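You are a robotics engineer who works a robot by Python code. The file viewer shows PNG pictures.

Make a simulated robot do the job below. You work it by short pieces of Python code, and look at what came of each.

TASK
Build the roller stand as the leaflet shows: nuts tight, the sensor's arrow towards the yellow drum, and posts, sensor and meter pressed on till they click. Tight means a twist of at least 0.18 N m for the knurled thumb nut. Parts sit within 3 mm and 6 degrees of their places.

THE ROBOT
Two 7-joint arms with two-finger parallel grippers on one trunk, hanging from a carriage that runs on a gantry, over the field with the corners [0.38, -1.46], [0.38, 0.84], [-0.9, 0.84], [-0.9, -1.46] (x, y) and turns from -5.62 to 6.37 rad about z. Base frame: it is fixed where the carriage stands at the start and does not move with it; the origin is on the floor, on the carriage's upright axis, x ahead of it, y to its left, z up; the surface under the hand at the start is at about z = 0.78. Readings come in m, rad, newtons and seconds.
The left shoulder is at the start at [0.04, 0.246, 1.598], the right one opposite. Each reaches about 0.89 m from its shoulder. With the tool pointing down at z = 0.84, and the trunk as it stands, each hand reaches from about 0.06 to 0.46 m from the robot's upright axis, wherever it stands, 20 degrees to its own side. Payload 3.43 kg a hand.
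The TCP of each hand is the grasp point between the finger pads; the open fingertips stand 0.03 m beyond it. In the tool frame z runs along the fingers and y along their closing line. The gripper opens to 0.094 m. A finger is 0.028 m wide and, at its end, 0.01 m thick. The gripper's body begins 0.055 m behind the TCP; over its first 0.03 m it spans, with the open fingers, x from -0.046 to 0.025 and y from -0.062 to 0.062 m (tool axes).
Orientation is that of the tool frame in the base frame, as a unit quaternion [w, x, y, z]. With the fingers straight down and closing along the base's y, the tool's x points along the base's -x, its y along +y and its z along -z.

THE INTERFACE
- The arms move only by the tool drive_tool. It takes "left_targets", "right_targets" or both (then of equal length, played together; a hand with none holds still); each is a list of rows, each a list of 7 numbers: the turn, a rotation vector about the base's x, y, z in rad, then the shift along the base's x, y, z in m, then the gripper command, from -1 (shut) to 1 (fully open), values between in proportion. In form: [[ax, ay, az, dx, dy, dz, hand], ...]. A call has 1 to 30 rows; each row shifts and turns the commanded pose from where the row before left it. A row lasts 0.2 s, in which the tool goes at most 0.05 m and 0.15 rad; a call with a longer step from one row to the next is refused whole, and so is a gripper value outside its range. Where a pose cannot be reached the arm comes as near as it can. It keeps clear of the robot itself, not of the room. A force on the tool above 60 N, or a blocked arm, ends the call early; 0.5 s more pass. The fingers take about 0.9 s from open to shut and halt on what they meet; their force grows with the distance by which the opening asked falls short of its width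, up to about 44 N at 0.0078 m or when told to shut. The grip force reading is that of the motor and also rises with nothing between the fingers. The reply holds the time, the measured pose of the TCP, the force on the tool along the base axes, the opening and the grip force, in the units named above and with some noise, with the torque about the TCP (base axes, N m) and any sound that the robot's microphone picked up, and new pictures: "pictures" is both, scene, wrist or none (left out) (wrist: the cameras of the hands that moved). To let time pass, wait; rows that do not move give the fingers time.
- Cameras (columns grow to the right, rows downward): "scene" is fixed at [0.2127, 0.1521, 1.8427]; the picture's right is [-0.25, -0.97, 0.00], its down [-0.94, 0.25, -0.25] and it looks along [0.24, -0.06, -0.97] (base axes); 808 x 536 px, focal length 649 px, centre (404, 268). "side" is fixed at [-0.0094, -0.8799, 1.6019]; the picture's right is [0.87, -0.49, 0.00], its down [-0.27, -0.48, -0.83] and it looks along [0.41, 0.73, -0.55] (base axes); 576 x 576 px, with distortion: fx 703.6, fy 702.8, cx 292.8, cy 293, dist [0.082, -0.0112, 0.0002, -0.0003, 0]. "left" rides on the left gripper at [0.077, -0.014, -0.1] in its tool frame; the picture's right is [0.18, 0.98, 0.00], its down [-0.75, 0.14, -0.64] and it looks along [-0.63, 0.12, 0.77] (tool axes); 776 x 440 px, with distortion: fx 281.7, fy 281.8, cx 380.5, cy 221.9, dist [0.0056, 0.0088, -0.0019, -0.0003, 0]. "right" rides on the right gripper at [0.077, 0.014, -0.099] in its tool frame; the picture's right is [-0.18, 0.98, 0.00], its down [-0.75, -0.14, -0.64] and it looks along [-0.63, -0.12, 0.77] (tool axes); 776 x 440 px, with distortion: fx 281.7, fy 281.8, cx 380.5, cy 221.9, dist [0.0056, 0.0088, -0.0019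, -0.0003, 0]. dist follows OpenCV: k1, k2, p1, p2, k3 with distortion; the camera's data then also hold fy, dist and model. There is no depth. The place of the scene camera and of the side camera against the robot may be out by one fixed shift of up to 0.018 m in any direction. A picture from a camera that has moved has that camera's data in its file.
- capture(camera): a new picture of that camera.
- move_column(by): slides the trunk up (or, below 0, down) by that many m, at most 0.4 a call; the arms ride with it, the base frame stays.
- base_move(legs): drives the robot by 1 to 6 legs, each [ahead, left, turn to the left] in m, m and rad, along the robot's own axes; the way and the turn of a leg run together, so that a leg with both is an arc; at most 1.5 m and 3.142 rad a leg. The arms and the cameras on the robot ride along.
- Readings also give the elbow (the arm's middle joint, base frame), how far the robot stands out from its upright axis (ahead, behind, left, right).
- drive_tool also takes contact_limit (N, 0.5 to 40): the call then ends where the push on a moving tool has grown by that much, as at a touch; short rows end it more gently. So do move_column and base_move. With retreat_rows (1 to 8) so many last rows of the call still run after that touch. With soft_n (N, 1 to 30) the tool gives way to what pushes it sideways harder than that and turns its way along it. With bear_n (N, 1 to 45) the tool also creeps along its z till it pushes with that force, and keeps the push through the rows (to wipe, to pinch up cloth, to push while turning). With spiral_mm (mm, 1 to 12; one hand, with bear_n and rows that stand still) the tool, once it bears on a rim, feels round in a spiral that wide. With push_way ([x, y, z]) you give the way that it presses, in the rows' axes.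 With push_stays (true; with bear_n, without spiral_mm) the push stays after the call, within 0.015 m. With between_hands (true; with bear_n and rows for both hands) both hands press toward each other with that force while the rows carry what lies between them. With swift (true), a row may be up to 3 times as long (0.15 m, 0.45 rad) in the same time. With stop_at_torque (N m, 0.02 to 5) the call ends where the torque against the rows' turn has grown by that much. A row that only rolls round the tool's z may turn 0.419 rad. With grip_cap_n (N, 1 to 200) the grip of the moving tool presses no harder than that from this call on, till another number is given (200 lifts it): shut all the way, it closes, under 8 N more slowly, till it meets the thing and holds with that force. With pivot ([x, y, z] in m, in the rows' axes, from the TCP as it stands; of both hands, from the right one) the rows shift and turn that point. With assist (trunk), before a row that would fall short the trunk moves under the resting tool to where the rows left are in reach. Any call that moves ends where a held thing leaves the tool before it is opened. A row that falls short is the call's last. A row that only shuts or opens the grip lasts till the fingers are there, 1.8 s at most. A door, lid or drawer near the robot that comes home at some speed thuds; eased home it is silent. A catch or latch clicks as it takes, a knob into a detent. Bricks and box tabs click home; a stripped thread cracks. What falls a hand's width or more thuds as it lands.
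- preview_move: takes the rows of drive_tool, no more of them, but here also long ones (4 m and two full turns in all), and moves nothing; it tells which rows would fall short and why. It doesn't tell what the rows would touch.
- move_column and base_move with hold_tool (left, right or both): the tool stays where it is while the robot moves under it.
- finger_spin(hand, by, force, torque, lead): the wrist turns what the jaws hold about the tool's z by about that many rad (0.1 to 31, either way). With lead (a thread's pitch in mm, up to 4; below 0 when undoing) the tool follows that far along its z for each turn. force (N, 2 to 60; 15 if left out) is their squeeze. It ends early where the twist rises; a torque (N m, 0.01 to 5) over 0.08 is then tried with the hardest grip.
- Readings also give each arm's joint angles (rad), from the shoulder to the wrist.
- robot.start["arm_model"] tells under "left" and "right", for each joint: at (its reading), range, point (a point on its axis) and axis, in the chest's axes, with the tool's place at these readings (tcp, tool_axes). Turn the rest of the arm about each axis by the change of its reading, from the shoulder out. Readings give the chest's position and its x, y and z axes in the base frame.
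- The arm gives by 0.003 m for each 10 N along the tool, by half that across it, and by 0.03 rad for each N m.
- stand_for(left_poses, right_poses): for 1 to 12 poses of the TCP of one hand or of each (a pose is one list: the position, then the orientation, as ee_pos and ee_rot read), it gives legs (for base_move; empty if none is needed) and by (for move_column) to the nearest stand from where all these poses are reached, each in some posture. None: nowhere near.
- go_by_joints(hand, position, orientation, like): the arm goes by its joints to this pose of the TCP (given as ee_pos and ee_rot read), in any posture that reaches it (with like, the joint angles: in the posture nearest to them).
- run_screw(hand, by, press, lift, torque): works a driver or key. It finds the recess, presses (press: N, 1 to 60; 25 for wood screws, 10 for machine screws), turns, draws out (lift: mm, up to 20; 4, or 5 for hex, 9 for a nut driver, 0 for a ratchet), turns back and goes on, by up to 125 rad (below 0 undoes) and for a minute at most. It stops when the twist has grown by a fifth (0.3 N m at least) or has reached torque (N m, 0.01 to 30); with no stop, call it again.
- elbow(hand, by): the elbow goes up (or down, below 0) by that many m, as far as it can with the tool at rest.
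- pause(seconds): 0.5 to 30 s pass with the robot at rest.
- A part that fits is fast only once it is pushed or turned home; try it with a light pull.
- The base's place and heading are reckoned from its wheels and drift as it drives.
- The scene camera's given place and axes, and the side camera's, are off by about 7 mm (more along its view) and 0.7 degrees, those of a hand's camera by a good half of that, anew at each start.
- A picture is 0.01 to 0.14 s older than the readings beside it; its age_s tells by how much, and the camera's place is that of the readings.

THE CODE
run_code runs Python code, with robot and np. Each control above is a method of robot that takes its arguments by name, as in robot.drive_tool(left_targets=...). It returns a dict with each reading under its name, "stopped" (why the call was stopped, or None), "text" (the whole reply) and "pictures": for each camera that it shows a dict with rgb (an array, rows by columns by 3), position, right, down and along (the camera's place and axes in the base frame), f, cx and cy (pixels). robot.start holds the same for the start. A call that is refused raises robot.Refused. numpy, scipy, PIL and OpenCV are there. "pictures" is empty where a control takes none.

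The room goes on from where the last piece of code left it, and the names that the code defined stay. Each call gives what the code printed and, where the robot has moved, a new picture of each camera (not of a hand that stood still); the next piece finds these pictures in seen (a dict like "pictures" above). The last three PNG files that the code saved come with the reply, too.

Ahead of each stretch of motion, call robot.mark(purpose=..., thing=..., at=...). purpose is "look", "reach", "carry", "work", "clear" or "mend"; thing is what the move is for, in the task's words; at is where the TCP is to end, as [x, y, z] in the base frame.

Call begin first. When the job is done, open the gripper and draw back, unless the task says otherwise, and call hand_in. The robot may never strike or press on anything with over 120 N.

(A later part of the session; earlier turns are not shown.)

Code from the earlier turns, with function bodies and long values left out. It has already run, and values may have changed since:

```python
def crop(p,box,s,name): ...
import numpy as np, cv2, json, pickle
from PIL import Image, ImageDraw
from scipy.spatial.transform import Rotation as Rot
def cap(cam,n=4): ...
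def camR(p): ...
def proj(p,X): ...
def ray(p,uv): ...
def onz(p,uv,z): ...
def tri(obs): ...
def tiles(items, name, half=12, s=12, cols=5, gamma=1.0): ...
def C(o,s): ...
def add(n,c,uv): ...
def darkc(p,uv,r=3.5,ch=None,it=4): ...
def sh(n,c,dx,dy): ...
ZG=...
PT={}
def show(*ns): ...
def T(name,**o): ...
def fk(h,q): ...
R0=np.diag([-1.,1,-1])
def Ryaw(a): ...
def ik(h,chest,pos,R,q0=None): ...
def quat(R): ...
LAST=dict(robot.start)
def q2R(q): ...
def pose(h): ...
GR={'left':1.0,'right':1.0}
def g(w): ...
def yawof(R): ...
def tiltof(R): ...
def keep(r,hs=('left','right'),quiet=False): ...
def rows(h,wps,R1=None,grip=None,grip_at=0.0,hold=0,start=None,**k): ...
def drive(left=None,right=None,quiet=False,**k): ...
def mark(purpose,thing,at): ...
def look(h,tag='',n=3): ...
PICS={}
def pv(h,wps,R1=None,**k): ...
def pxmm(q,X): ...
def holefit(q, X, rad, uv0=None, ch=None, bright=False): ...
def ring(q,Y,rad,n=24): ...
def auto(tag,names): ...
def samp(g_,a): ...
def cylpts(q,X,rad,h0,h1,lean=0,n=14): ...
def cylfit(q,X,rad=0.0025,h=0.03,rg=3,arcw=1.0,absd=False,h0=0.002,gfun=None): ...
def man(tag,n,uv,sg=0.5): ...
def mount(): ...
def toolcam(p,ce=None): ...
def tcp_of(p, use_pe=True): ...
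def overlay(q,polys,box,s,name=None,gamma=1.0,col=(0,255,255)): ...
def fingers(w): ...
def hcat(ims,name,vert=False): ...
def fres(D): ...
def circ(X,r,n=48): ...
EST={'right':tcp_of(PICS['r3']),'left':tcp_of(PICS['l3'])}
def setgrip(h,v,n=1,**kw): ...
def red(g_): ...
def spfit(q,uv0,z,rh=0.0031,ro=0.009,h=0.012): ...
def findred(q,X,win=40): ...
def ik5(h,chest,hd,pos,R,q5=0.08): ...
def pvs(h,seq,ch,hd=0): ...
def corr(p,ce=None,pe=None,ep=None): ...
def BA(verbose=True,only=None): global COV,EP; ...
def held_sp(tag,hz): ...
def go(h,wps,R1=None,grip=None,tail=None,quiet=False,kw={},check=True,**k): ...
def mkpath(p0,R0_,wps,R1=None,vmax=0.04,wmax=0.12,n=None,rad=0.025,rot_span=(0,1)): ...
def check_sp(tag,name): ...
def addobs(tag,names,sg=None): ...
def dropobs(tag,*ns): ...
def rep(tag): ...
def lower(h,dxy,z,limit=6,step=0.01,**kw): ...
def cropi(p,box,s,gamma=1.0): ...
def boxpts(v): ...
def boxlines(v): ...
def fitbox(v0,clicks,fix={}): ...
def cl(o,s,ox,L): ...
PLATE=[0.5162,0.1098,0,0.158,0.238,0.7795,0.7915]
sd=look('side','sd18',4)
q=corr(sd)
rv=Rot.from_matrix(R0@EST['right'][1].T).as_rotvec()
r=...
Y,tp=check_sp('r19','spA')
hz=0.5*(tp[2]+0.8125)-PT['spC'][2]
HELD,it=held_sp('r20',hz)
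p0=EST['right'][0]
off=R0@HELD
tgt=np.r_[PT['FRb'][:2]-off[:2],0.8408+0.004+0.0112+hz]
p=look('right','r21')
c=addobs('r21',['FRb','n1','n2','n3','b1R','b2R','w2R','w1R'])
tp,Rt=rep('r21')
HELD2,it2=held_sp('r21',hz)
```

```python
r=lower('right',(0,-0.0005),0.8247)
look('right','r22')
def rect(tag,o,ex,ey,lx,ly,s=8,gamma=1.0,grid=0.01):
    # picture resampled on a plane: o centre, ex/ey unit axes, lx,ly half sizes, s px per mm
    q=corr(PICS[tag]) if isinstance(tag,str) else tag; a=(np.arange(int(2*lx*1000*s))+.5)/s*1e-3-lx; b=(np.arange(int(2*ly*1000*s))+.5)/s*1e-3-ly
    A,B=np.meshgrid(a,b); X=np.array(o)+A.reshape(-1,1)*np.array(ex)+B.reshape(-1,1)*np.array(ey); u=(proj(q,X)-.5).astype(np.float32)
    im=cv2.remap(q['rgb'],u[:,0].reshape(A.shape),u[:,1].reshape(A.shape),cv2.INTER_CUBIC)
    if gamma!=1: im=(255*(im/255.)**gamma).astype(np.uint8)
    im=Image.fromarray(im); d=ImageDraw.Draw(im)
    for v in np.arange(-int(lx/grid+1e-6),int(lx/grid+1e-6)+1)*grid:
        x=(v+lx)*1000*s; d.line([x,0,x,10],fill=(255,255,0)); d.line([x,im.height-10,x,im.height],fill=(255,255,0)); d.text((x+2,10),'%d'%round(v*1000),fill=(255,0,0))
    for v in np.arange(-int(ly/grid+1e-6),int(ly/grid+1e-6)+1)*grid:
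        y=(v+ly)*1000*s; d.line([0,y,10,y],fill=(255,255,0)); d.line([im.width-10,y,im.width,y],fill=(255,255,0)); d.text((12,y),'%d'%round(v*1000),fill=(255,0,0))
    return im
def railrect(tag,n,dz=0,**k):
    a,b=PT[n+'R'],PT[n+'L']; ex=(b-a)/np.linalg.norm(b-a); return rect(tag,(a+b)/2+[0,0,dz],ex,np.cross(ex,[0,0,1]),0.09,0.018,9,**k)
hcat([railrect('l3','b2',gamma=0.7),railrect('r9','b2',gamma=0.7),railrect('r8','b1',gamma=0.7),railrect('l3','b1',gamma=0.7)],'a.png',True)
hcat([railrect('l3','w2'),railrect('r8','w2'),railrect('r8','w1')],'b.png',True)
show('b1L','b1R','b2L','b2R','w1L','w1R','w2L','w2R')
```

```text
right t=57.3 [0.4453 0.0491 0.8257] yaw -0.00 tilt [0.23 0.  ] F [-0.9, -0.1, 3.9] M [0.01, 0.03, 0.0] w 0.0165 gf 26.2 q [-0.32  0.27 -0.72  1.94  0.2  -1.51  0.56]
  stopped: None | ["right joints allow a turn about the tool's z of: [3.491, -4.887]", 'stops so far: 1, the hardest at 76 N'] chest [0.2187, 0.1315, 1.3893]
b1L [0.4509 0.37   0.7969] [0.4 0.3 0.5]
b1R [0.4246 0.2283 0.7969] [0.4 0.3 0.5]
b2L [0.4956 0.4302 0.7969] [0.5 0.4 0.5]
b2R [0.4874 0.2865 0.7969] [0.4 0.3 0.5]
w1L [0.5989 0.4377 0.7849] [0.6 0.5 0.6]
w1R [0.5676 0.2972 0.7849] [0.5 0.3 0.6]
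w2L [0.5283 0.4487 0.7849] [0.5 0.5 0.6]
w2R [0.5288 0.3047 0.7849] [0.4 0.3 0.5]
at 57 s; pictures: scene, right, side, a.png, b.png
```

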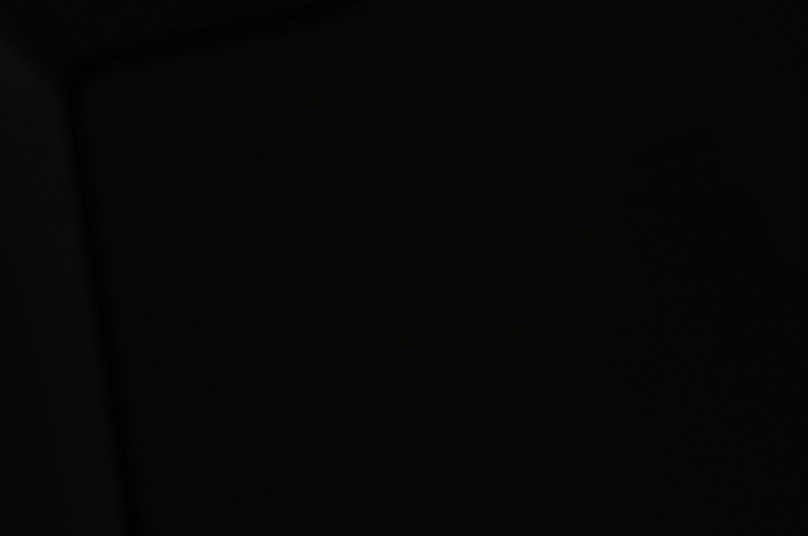

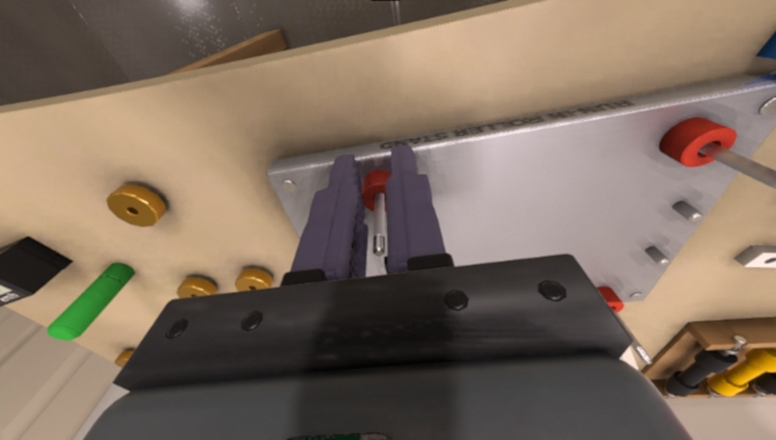

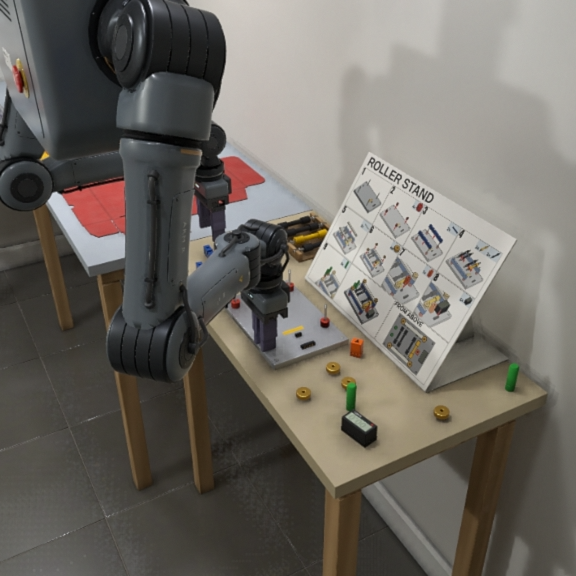

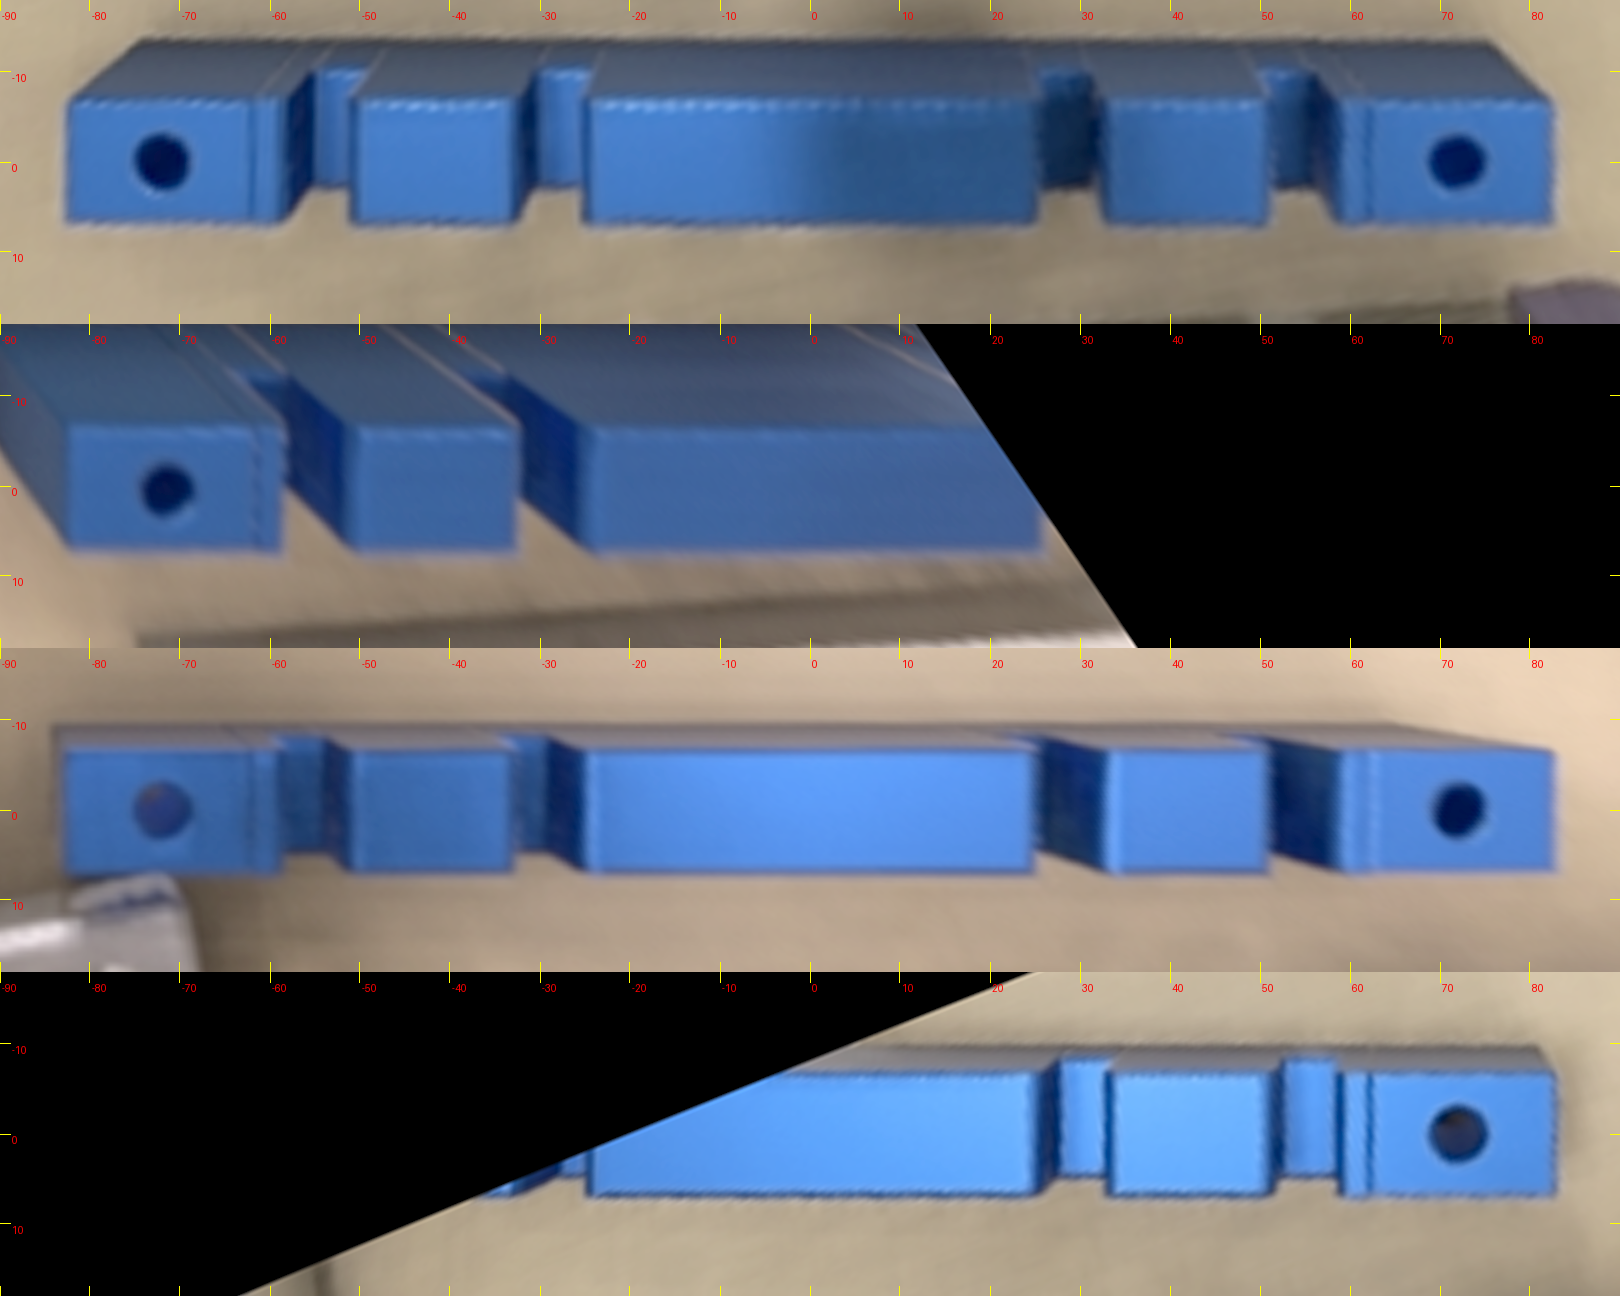

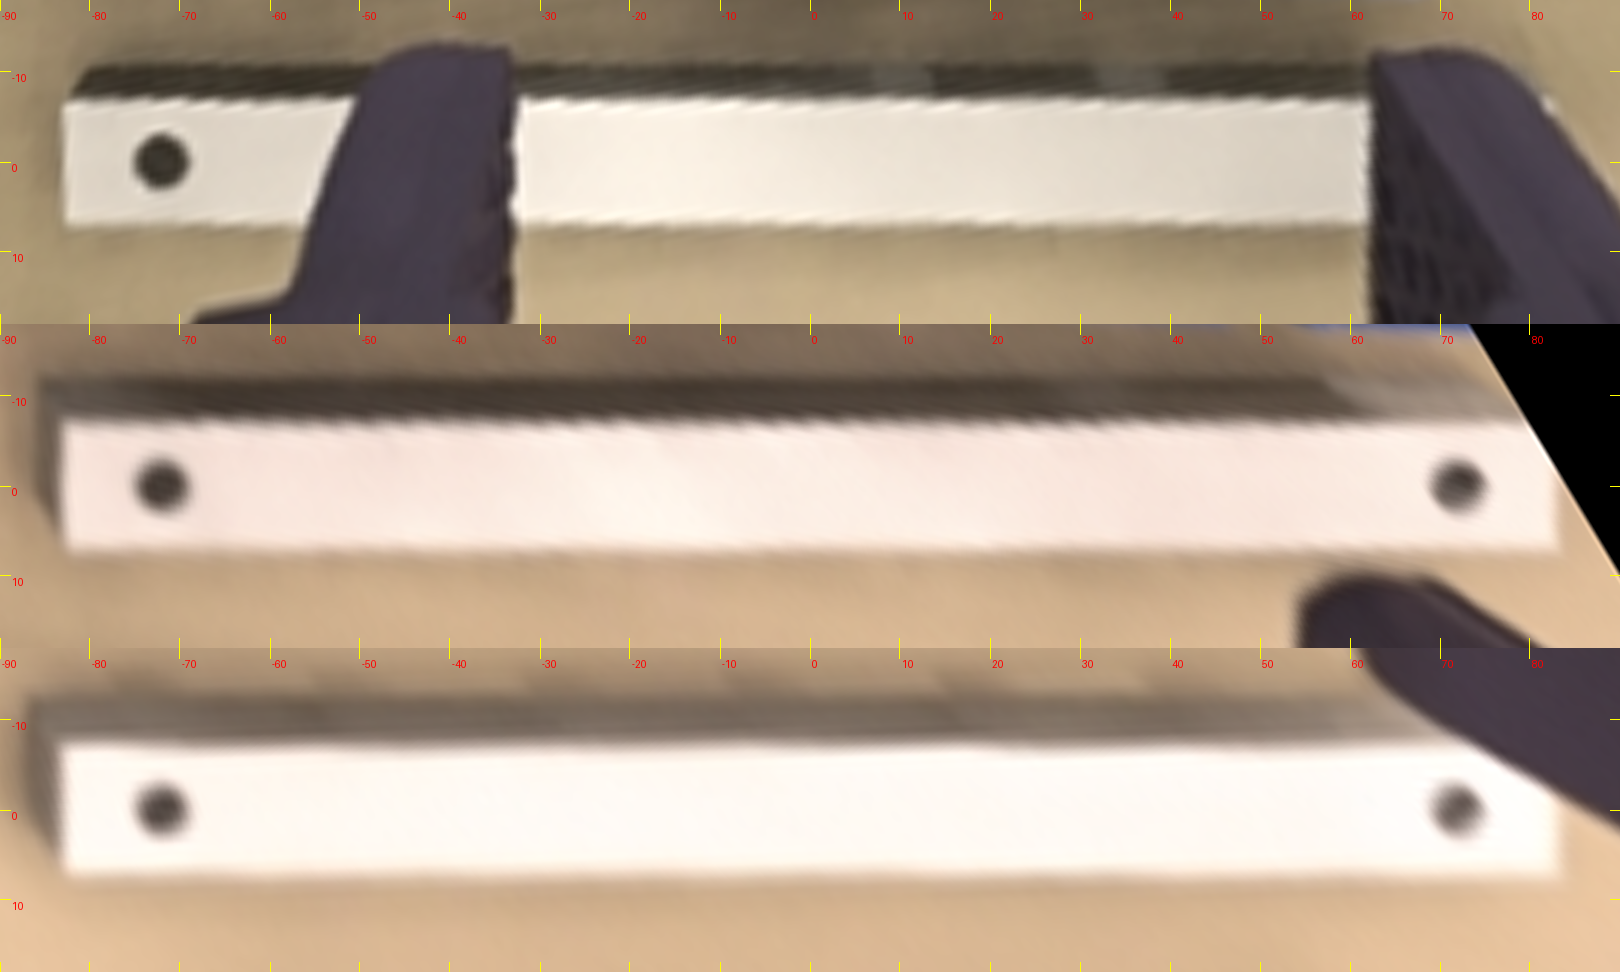

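```python
def go2(L,Rr,n=None,**kw):
    # L,Rr: dict(wps,R1,grip,...)
    def mk(h,D,n):
        D=dict(D); w=D.pop('wps'); R1=D.pop('R1',None); gr=D.pop('grip',None); return rows(h,w,R1,gr,start=EST[h],n=n,**D)
    n=n or max(len(mk('left',L,None)),len(mk('right',Rr,None)))
    a,b=mk('left',L,n),mk('right',Rr,n)
    t=robot.preview_move(left_targets=a,right_targets=b)['text']
    if not t.startswith('every'): raise RuntimeError(t)
    r=drive(a,b,**kw)
    for h,D in(('left',L),('right',Rr)):
        EST[h]=(np.array(D['wps'][-1],float),D.get('R1',EST[h][1])) if r['stopped'] is None else pose(h)
    return r
def bar(n):
    a,b=PT[n+'R'],PT[n+'L']; d=b-a; return (a+b)/2,np.arctan2(d[1],d[0])
p0=EST['right'][0]
mark('clear','red spacer',p0+[0,0,0.06])
setgrip('right',g(0.038))
EST['left']=(np.array([0.4901,0.3842,0.8900]),R0)
m,yw=bar('b2'); print(m,np.degrees(yw))
mark('reach','blue rail',np.r_[m[:2],0.812])
go2(dict(wps=[np.r_[m[:2],0.875],np.r_[m[:2],0.838]],R1=Ryaw(yw),grip=g(0.027),rot_span=(0,0.9),wmax=0.14),dict(wps=[p0+[0,0,0.078],np.r_[PT['n3'][:2],0.905]],rad=0.03))
p=look('left','l23'); look('right','r23'); c=addobs('l23',['b2R','b1L','w2L','w1L','w1R','w2R','b2L','b1R']); tiles(c,'a.png',half=18,s=7,cols=7)
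```

```text
right t=58.1 [0.4452 0.0482 0.8247] yaw 0.11 tilt [0.23 0.  ] F [0.2, -0.4, 0.6] M [-0.01, 0.0, 0.0] w 0.0376 gf 0.0 q [-0.32  0.27 -0.72  1.93  0.2  -1.51  0.56]
  stopped: None | ['left_mean force: [-0.28, -0.06, 0.02]', 'right_mean force: [-0.25, 0.01, 1.83]', "right joints allow a turn about the tool's z of: [3.491, -4.887]", 'stops so far: 1, the hardest at 76 N'] chest [0.2187, 0.1316, 1.3892]
[0.49149975 0.35831722 0.79692199] 86.70008850340486
left t=62.3 [0.4923 0.3591 0.8378] yaw 86.51 tilt [-0.08 -0.08] F [0.8, -0.3, 0.2] M [0.02, 0.0, -0.02] w 0.0271 gf 0.1 q [-0.44  0.08 -0.2   1.99  0.51 -1.54  1.21]
right t=62.3 [ 0.4476 -0.0952  0.9051] yaw -0.00 tilt [0.23 0.  ] F [-0.5, -0.6, -0.9] M [0.02, 0.0, -0.01] w 0.0376 gf 0.0 q [-0.6   0.16 -0.19  2.28  0.29 -1.66 -0.04]
  stopped: None | ["left joints allow a turn about the tool's z of: [5.585, -2.443]", "right joints allow a turn about the tool's z of: [3.491, -2.967]", 'stops so far: 1, the hardest at 76 N'] chest [0.2187, 0.1315, 1.3892]
at 62 s; pictures: scene, right, left, side, a.png
```

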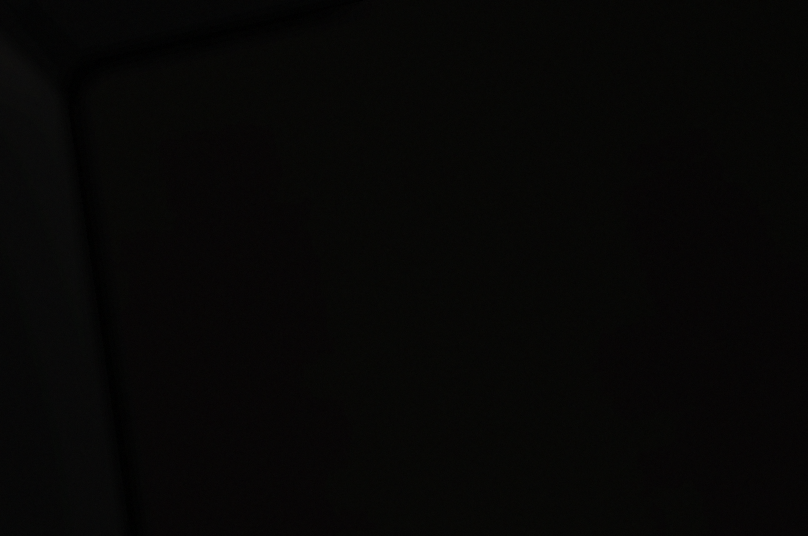

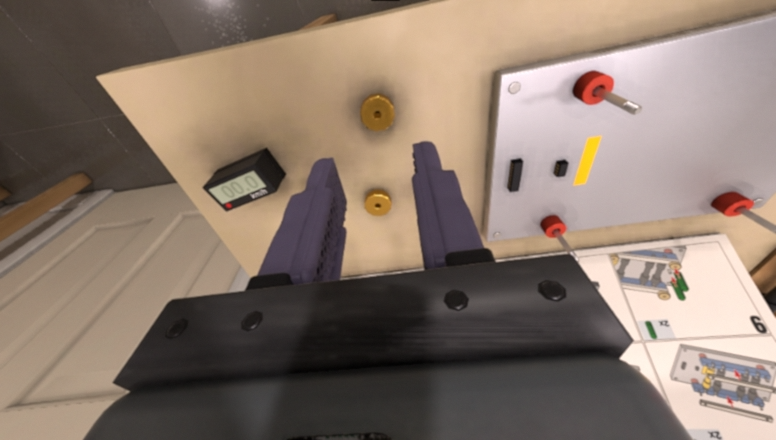

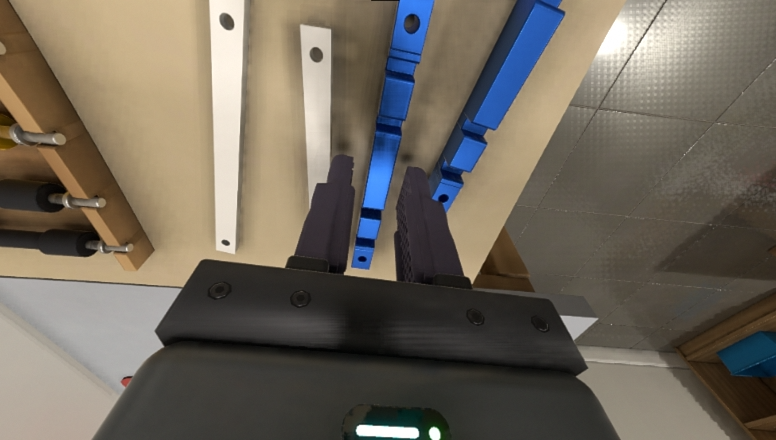

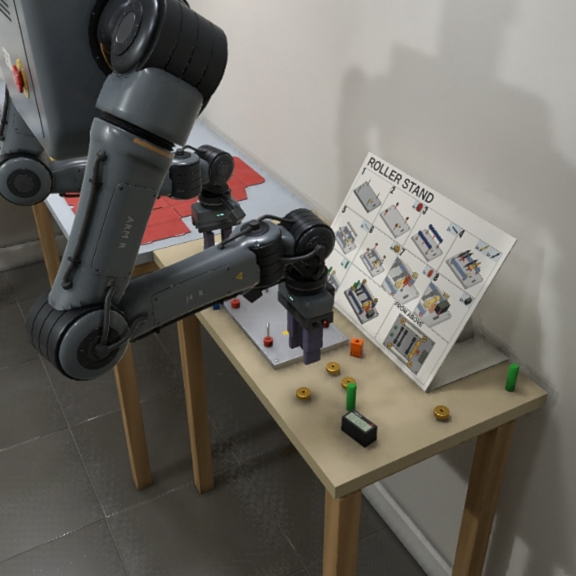

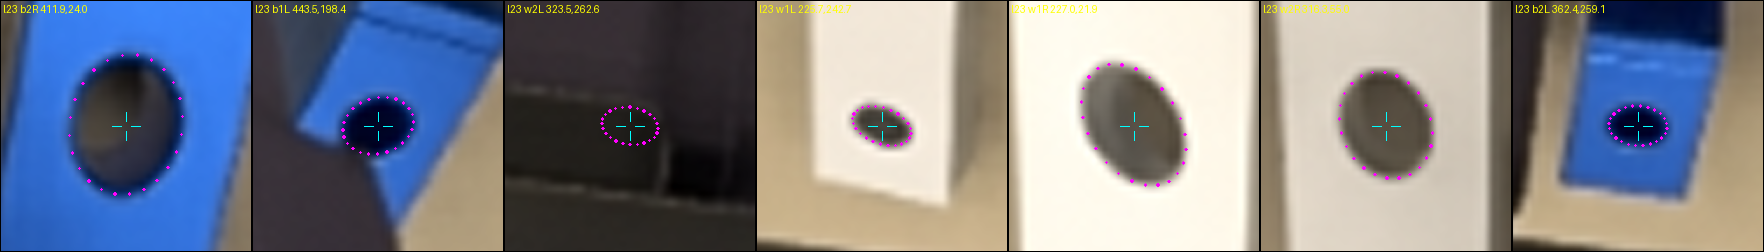

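```python
dropobs('l23','w2L'); addobs('r23',['n3','n2']); mount(); BA(); tp,Rt=rep('l23')
m,yw=bar('b2'); print(m.round(4),np.degrees(yw))
tgt=np.r_[m[:2],0.8125]
go('left',[tgt],Ryaw(yw),vmax=0.012)
p=look('left','l24'); c=addobs('l24',['b2R','w1L','w1R','w2R']); BA(only=['l24']); tp,Rt=rep('l24')
print('hole in tool',(Rt.T@(PT['b2R']-tp)).round(4))
q=corr(p); print('seen',holefit(q,PT['b2R'],0.003)[1].round(4),PT['b2R'].round(4))
tiles(c,'a.png',half=18,s=7,cols=7)
```

```text
left 6 [ 0.0767 -0.0148 -0.0992] [0.0004 0.0003 0.0007] [0.0011 0.0008 0.0009]
right 24 [ 0.0773  0.0145 -0.0987] [0.0009 0.0007 0.0008] [0.0015 0.0013 0.0013]
scene [ 5.4  8.9  2.5  1.2  2.2 -3.7] [4.3 3.1 1.1 3.5 4.8 1. ]
side [ 3.2  2.7  1.   0.1  1.5 -8.1] [2.  2.1 2.1 2.9 2.8 2.5]
left [-0.4 -5.9 -2.   1.8 -2.3 -3.7] [1.6 1.3 1.1 0.3 0.3 0.5]
right [3.6 1.3 3.9 1.7 0.8 6.4] [1.  0.9 0.9 0.2 0.2 0.5]
EP [-0.3  0.  -0.8  0.  -0.4 -0. ]
scene  n 28 rms 0.15 [] []
side  n 36 rms 0.25 [] [('cFR', [-0.1, -1.0]), ('cBL', [-0.4, -1.1])]
left l0 n 34 rms 0.16 [-0.4  0.6 -1.3  0.  -0.2 -0.5] []
right r0 n 8 rms 0.11 [ 0.6 -0.5  0.7  0.2  0.1 -0.1] []
right r1 n 13 rms 0.11 [-1.3 -0.5  0.2 -0.4  0.   0.2] []
right r2 n 13 rms 0.12 [-0.4  0.3  0.5 -0.3 -0.7  0. ] []
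right r3 n 7 rms 0.12 [-0.1 -0.2  0.2  0.   0.   0.2] []
left l1 n 9 rms 0.06 [0.5 0.1 0.5 0.1 0.2 0. ] []
left l2 n 9 rms 0.07 [-0.6  0.  -0.9  0.  -0.1 -0.4] []
left l3 n 9 rms 0.14 [ 1.2 -0.1  0.2  0.1  0.1  0.4] []
right r4 n 3 rms 0.05 [ 1.2 -0.7 -0.7  0.3 -0.   0.5] []
right r5 n 3 rms 0.20 [-0.1 -0.5  0.4 -0.1  0.7 -0.2] []
right r6 n 13 rms 0.08 [-0.3 -0.9 -0.4 -0.1 -0.   0.3] []
right r7 n 12 rms 0.08 [-0.4 -0.6 -0.4 -0.1 -0.5  0.3] []
left l7 n 8 rms 0.06 [-1.1  0.   0.7 -0.3  0.  -0.3] []
right r8 n 11 rms 0.12 [ 0.2 -0.2  0.8 -0.2 -0.2 -0.9] []
right r10 n 4 rms 0.08 [-0.8  0.   0.8 -0.4  0.  -0.2] []
right r11 n 3 rms 0.06 [-0.5  0.   0.4 -0.3 -0.1 -0.2] []
right r12 n 3 rms 0.09 [-0.8 -0.3 -1.2 -0.3  1.  -0. ] []
right r14 n 4 rms 0.08 [ 0.2  0.2  0.1  0.4  0.1 -1. ] []
right r15 n 3 rms 0.09 [ 0.1  0.3  0.3  0.4  0.1 -1.1] []
right r16 n 4 rms 0.09 [ 0.8  0.2 -0.3  0.2  0.1  0.4] []
right r18 n 3 rms 0.23 [ 0.5  0.8 -0.1  0.1 -0.4  0.2] []
right r20 n 1 rms 0.05 [ 0.1  0.8 -0.1 -0.2 -0.3  0.1] []
right r19 n 2 rms 0.14 [ 0.2  0.9 -0.8 -0.2  0.   0.4] []
right r21 n 7 rms 0.14 [-0.5  1.   0.3 -0.3  0.6  0.5] []
left l23 n 6 rms 0.07 [-0.5  0.2  0.5  1.1 -0.4  0.8] []
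right r23 n 2 rms 0.15 [ 0.6 -0.4 -0.5  0.2  0.2  0.1] []
l23 tcp [0.4934 0.3578 0.8382] - cmd [ 1.9 -0.5  0.2] yaw 86.48 tilt [-0.14 -0.16]
[0.4913 0.3586 0.797 ] 86.70585923252783
left t=63.5 [0.4918 0.3584 0.813 ] yaw 86.51 tilt [-0.08 -0.08] F [0.1, -0.5, -0.4] M [-0.02, 0.01, -0.03] w 0.0271 gf 0.1 q [-0.44  0.01 -0.16  1.91  0.49 -1.46  1.17]
  stopped: None | ["left joints allow a turn about the tool's z of: [6.283, -1.92]", 'stops so far: 1, the hardest at 76 N'] chest [0.2188, 0.1315, 1.3892]
left l24 n 4 rms 2.43 [-0.1 -1.   7.2  0.8 -0.8  0.9] [('w1L', [5.8, 3.4]), ('w1R', [0.0, -1.3])]
l24 tcp [0.4922 0.3572 0.8123] - cmd [ 1.  -1.4 -0.2] yaw 86.93 tilt [-0.06 -0.3 ]
hole in tool [0.0707 0.0016 0.0153]
seen [0.4869 0.2865 0.797 ] [0.4869 0.2867 0.797 ]
at 64 s; pictures: scene, left, side, a.png
```

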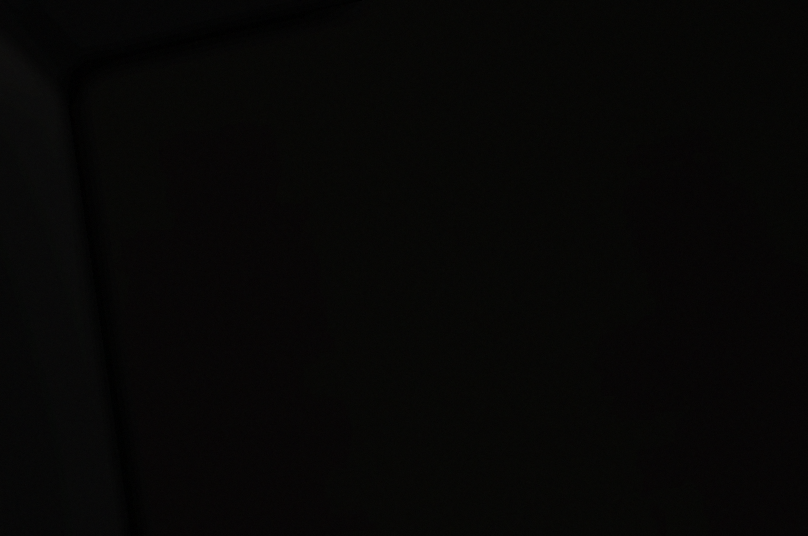

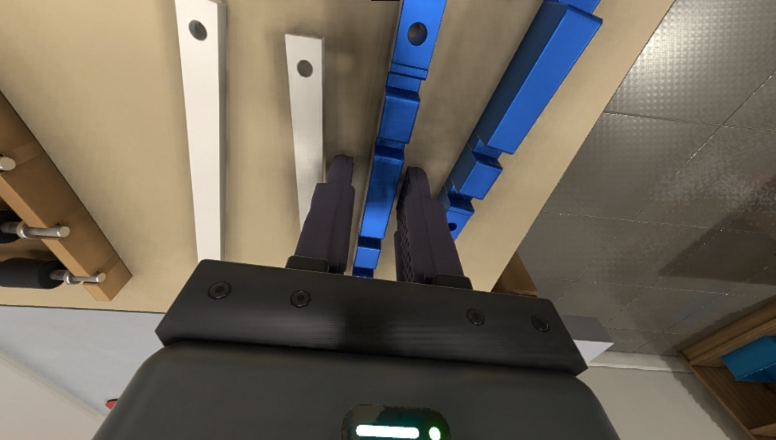

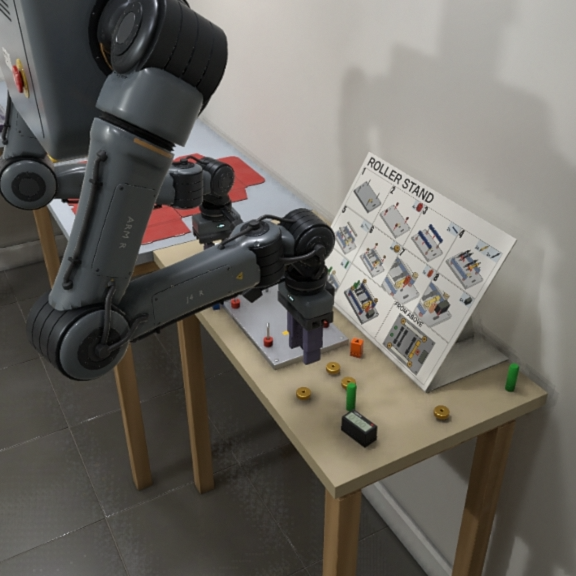

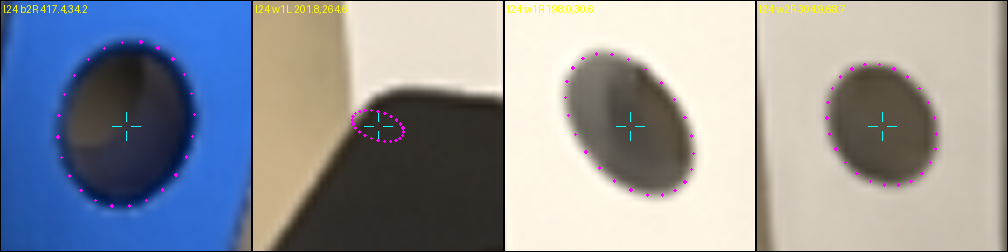

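```python
BODY={'right':np.array([(168,299),(573,255),(633,343),(700,440),(80,440),(113,383)],np.float32),'left':np.array([(203,260),(550,298),(588,371),(625,440),(88,440),(155,336)],np.float32)}
def occl(p,uv,mg=7):
    if p['cam'] not in BODY: return False
    if cv2.pointPolygonTest(BODY[p['cam']],(float(uv[0]),float(uv[1])),True)>-mg: return True
    q=toolcam(p); w=p['w']/2
    for s in(1,-1):
        for (t,z0,z1) in((0.010,0.03,0.0),(0.015,0.004,-0.055)):
            P=[(x,s*(w+y),z) for x in(.015,-.015) for y in(0,t) for z in(z0,z1)]
            if cv2.pointPolygonTest(cv2.convexHull(proj(q,P).astype(np.float32)),(float(uv[0]),float(uv[1])),True)>-mg*0.7: return True
    return False
_addobs=addobs
def addobs(tag,names,sg=None,force=()):
    p=PICS[tag]; q=corr(p)
    return _addobs(tag,[n for n in names if n in force or not occl(p,proj(q,PT[n])[0])],sg)
dropobs('l24','w1L'); BA(only=['l24']); tp24,Rt24=rep('l24'); print('hole in tool',(Rt24.T@(PT['b2R']-tp24)).round(4))
setgrip('left',-1)
p=look('left','l25'); addobs('l25',['w1R','w2R','b1L']); BA(only=['l25']); tp,Rt=rep('l25')
def upcam(p):
    q=toolcam(p); q2=dict(q)
    for k in('position','right','down','along'): q2[k]=R0@q[k]
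    return q2     # TCP at the origin, z up, camera on the -x side
hz=0.5*(tp[2]+tp24[2])-PT['b2R'][2]; q=upcam(p)
uv,Y,r_,s_=holefit(q,np.array([-0.072,0,-hz]),0.0031); print('near hole',Y.round(4),r_)
rect(q,[0,0,-hz],[1,0,0],[0,-1,0],0.09,0.018,9,gamma=0.7).save('a.png')
```

```text
left l24 n 3 rms 0.05 [-0.8  1.9 -0.1  0.9 -0.6  0.7] []
l24 tcp [0.4927 0.3574 0.812 ] - cmd [ 1.4 -1.2 -0.5] yaw 86.50 tilt [-0.11 -0.17]
hole in tool [0.0709 0.0016 0.0151]
left t=64.5 [0.492  0.3586 0.8123] yaw 86.51 tilt [-0.08 -0.08] F [-0.5, 0.5, 0.4] M [-0.01, 0.0, 0.0] w 0.013 gf 44.3 q [-0.44  0.01 -0.15  1.91  0.49 -1.46  1.17]
  stopped: None | ['left_mean force: [0.3, 0.01, -0.07]', 'right_mean force: [-0.07, -0.37, 0.11]', "left joints allow a turn about the tool's z of: [6.283, -1.92]", 'stops so far: 1, the hardest at 76 N'] chest [0.2187, 0.1316, 1.3892]
left l25 n 3 rms 0.04 [0.4 0.5 1.1 0.5 0.5 0. ] []
l25 tcp [0.4919 0.3575 0.8122] - cmd [ 0.7 -1.1 -0.3] yaw 86.53 tilt [-0.17 -0.16]
near hole [-0.0712  0.0001 -0.015 ] 0.0033340949477311892
at 65 s; pictures: scene, left, side, a.png
```

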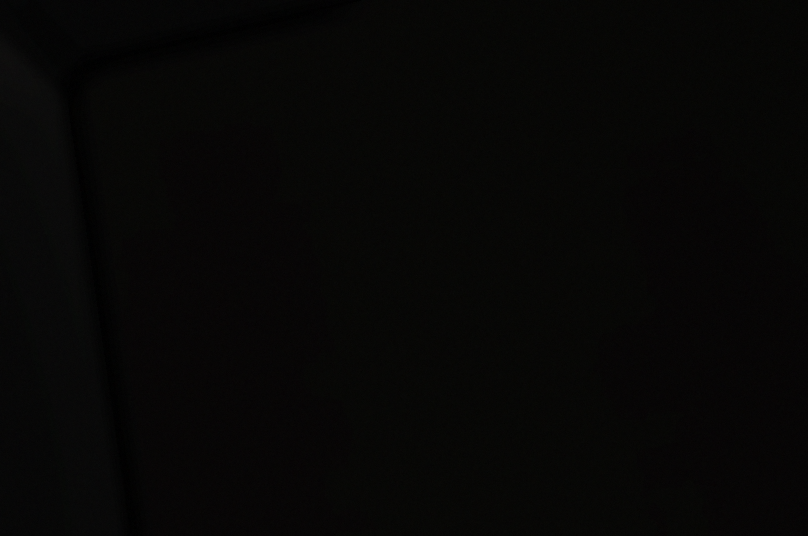

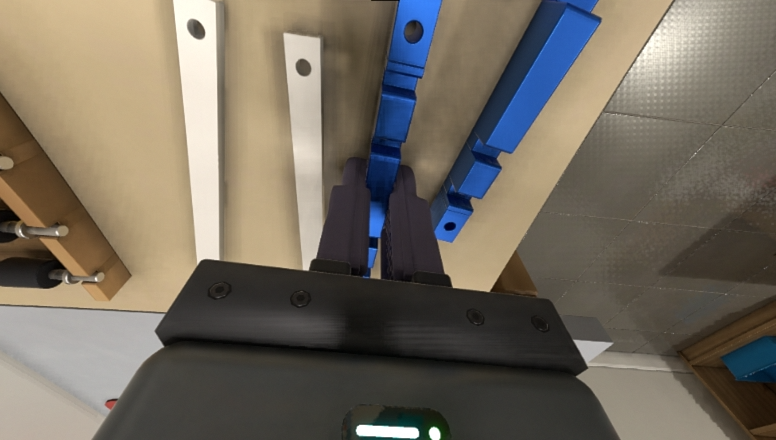

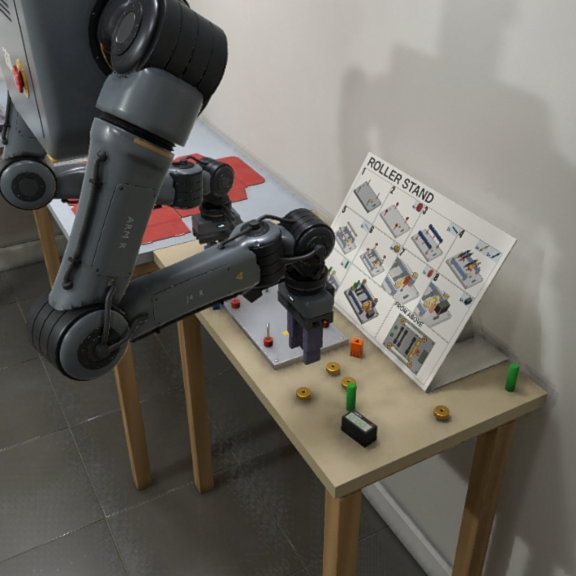

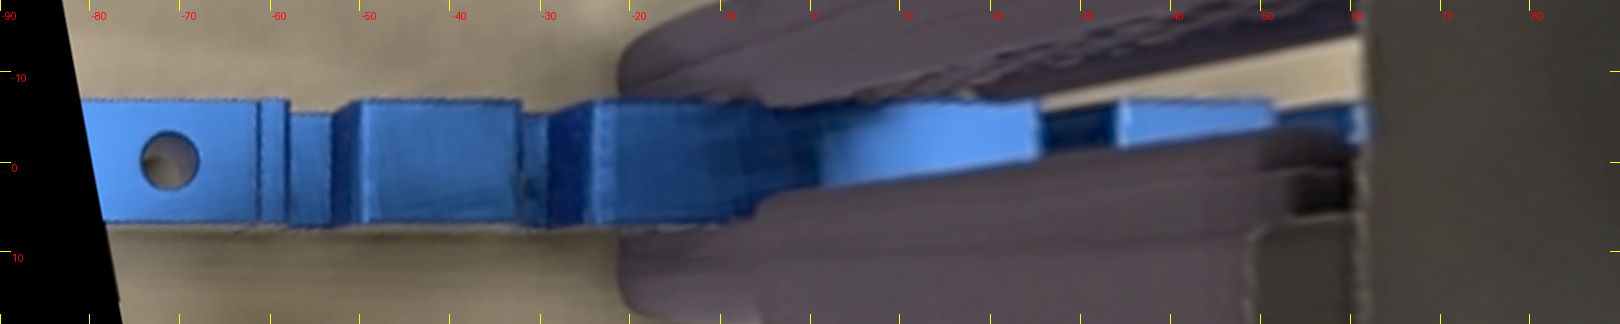

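```python
def yel(g_): return (g_[...,0]+g_[...,1])/2-g_[...,2]
def edgeline(q,G,A,B,inward,rng=3.0,n=14,t0=0.12,t1=0.88,sign=1,p=None):
    # image line of the edge A-B (3D); G is greater on the inward side (sign=1)
    ts=np.linspace(t0,t1,n); P=np.array(A)+ts[:,None]*(np.array(B)-A); U=proj(q,P); T_=U[-1]-U[0]; T_/=np.linalg.norm(T_); N=np.array([T_[1],-T_[0]])
    if (proj(q,P[n//2]+np.array(inward)*1e-3)[0]-U[n//2])@N<0: N=-N
    ds=np.arange(-rng,rng+.01,0.25); pts=[]; ws=[]
    for u in U:
        if not(4<u[0]<G.shape[1]-4 and 4<u[1]<G.shape[0]-4) or (p is not None and occl(p,u,5)): continue
        v=samp(G,u+(ds[:,None]+0.7)*N)-samp(G,u+(ds[:,None]-0.7)*N); v=v*sign if sign else np.abs(v); k=np.argmax(v)
        w=np.clip(v-0.5*v[k],0,None)*(np.abs(ds-ds[k])<2)
        if v[k]>3 and 0<k<len(ds)-1: pts.append(u+(w*ds).sum()/w.sum()*N); ws.append(v[k])
    return np.array(pts)
def yellowobs(tag,rng=4):
    p=PICS[tag]; q=corr(p); G=np.ascontiguousarray(yel(p['rgb'].astype(np.float32))); Cn=[PT['y%d'%i] for i in range(4)]; cen=np.mean(Cn,0); L=[]
    for i in range(4):
        A,B=Cn[i],Cn[(i+1)%4]; inw=cen-(A+B)/2; inw/=np.linalg.norm(inw); short=np.linalg.norm(B-A)<0.02
        pts=edgeline(q,G,A,B,inw,rng,t0=0.3 if short else 0.1,t1=0.7 if short else 0.9,p=p)
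        if len(pts)<7: L.append(None); continue
        W=np.array([onz(q,u,cen[2]) for u in pts])[:,:2]; d=(B-A)[:2]/np.linalg.norm((B-A)[:2])
        if not short: d=np.linalg.svd(W-W.mean(0))[2][0]
        L.append((np.median(W,0) if short else W.mean(0),d))
    out=[]
    for i in range(4):
        a,b=L[i-1],L[i]
        if a is None or b is None: continue
        t=np.linalg.solve(np.c_[a[1],-b[1]],b[0]-a[0]); X=np.r_[a[0]+t[0]*a[1],cen[2]]; uv=proj(q,X)[0]
        man(tag,'y%d'%i,uv,0.3); out.append((p,uv,tag+' y%d'%i))
    return out
q=corr(PICS['r23']); 
for i,uv in enumerate([(589,137),(601,136),(585,183.5),(573.5,185.5)]): PT['y%d'%i]=onz(q,uv,0.7917); print(PT['y%d'%i].round(4))
ZG.append(['y0','y1','y2','y3'])
c=[]
for t in ['r23','r3','r6','r8','r12','r16','l0','l1','r1']: c+=yellowobs(t)
BA(only=['r23','r3','r6','r8','r12','r16','l0','l1','r1']); show('y0','y1','y2','y3','BRb','BLb','FRb','FLb')
tiles(c,'a.png',half=8,s=10,cols=9)
```

```text
[0.4927 0.0601 0.7917]
[0.4936 0.0687 0.7917]
[0.5366 0.069  0.7917]
[0.537  0.0599 0.7917]
left l0 n 38 rms 0.17 [-0.2  0.6 -1.5  0.  -0.3 -0.6] []
right r1 n 17 rms 0.17 [-1.2 -0.3  0.3 -0.4  0.1  0.2] []
right r3 n 11 rms 0.12 [ 0.1  0.  -0.   0.   0.   0.1] []
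left l1 n 13 rms 0.08 [ 0.6 -0.3  0.4  0.1  0.1 -0.1] []
right r6 n 17 rms 0.08 [-0.7 -0.9 -0.4 -0.1 -0.1  0.3] []
right r8 n 15 rms 0.10 [-0.1 -0.3  1.  -0.4 -0.3 -0.9] []
right r12 n 7 rms 0.08 [-0.5  0.  -0.8 -0.4  1.3 -0.2] []
right r16 n 6 rms 0.11 [ 0.7 -0.   0.1  0.1  0.1  0.4] []
right r23 n 6 rms 0.09 [ 0.6 -0.8 -1.2 -0.   0.2  0.6] []
y0 [0.4935 0.0604 0.7914] [0.3 0.2 0.5]
y1 [0.4944 0.0699 0.7914] [0.3 0.2 0.5]
y2 [0.5373 0.0699 0.7914] [0.3 0.2 0.5]
y3 [0.5377 0.0604 0.7914] [0.3 0.3 0.5]
BRb [0.5777 0.0483 0.7915] [0.3 0.3 0.5]
BLb [0.5778 0.1922 0.7915] [0.3 0.3 0.5]
FRb [0.4537 0.0482 0.7915] [0.3 0.3 0.5]
FLb [0.4537 0.1923 0.7915] [0.3 0.3 0.5]
at 65 s; pictures: a.png
```

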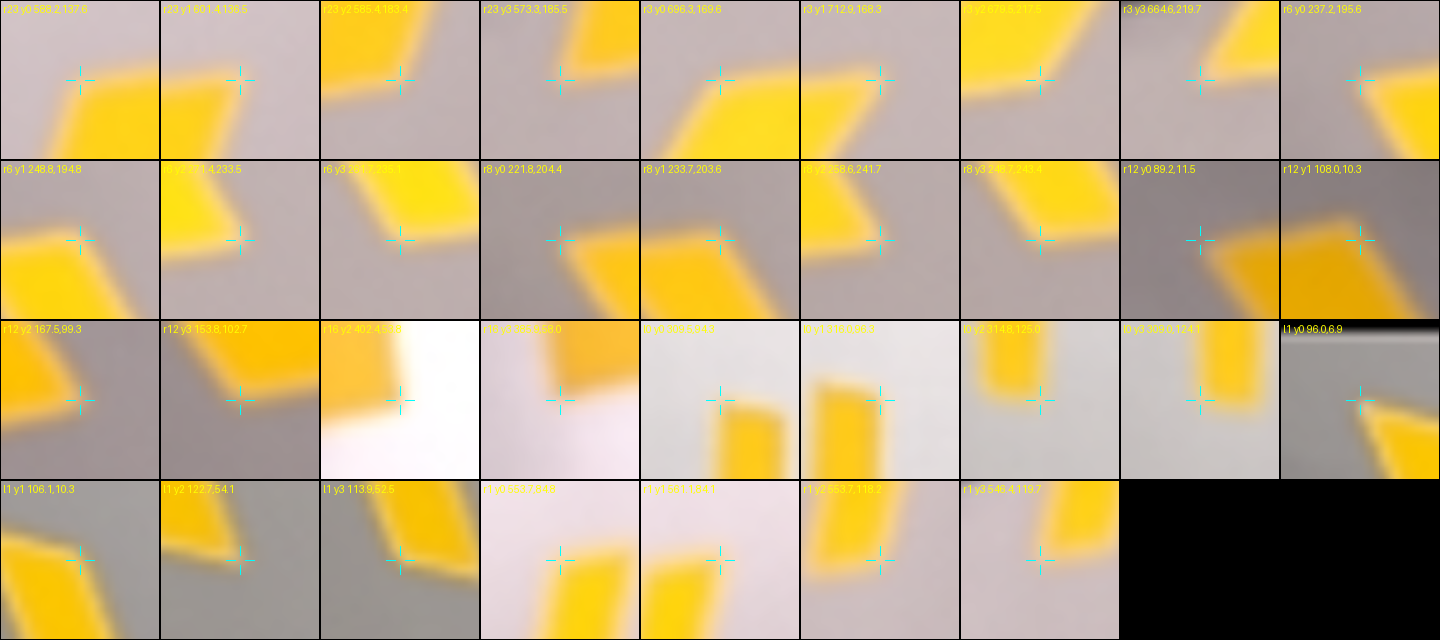

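```python
def sq():
    x0=(PT['y0'][0]+PT['y1'][0])/2; x1=(PT['y2'][0]+PT['y3'][0])/2; PT['y0'][0]=PT['y1'][0]=x0; PT['y2'][0]=PT['y3'][0]=x1
sq()
for t in ['r23','r3','r6','r8','r12','r16','l0','l1','r1']: yellowobs(t,3)
BA(False); show('y0','y1','y2','y3')
HB=np.array([0.0712,0.0001,hz])
def stud_pose(a,b,HB,z):
    d=PT[b]-PT[a]; yw=np.arctan2(d[1],d[0]); R=Ryaw(yw); return np.r_[(PT[a]-R@HB)[:2],z],R
tgt,Rw=stud_pose('BRb','BLb',HB,0.8412+0.004+0.018+hz); print(tgt,np.degrees(yawof(Rw)))
# the hand's true commanded pose, from the last three pictures and readings
EST['left']=(np.array([0.4921,0.3580,0.8123]),Rot.from_rotvec(np.radians([-0.11,-0.12,0])).as_matrix()@Ryaw(np.radians(86.51)))
p0=EST['left'][0]
mark('carry','blue rail',np.r_[tgt[:2],0.837])
go('left',[p0+[0,0,0.083],np.r_[tgt[:2],0.895],tgt],Rw,rad=0.03,vmax=0.036,hold=1,rot_span=(0.2,0.9))
p=look('left','l26'); look('right','r26'); c=yellowobs('l26'); BA(only=['l26']); tp,Rt=rep('l26')
uv,Y,r_,s_=holefit(upcam(p),np.array([-0.0712,0,-hz]),0.0033); print('near hole',Y.round(4),r_)
HB=R0.T@Y
print('err near',((tp+Rt@HB-PT['BRb'])*1000).round(2),'far',((tp+Rt@(HB-[0.144,0,0])-PT['BLb'])*1000).round(2))
overlay(corr(p),[circ(PT['BRt'],.0025),circ(PT['BRb']+[0,0,0.012],.009)],(330,0,500,130),8,'a.png',gamma=0.7)
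tiles(c,'b.png',half=8,s=10,cols=9) if c else None
crop(PICS['r26'],(500,130,776,290),5,'c.png')
```

```text
y0 [0.4939 0.0604 0.7914] [0.3 0.2 0.5]
y1 [0.4939 0.0699 0.7915] [0.3 0.2 0.5]
y2 [0.5375 0.07   0.7914] [0.3 0.2 0.5]
y3 [0.5375 0.0604 0.7914] [0.3 0.3 0.5]
[0.57782325 0.1194607  0.87817513] 89.97668229108406
left t=68.1 [0.5779 0.1203 0.8787] yaw 90.00 tilt [0. 0.] F [-0.1, 0.5, -0.4] M [-0.02, -0.01, 0.0] w 0.013 gf 43.7 q [ 0.1   0.   -0.83  1.63  0.52 -1.72  1.89]
  stopped: None | ["left joints allow a turn about the tool's z of: [3.316, -1.745]", 'stops so far: 1, the hardest at 76 N'] chest [0.2187, 0.1315, 1.3892]
left l26 n 4 rms 0.11 [-0.5  1.5  1.   0.6  0.  -0.6] []
l26 tcp [0.578  0.1187 0.8794] - cmd [ 0.2 -0.8  1.3] yaw 90.01 tilt [ 0.12 -0.06]
near hole [-0.0712 -0.0001 -0.015 ] 0.003431384775926015
err near [ 0.56 -0.83 72.54] far [ 0.46 -0.71 72.88]
at 68 s; pictures: scene, left, side, a.png, b.png, c.png
```

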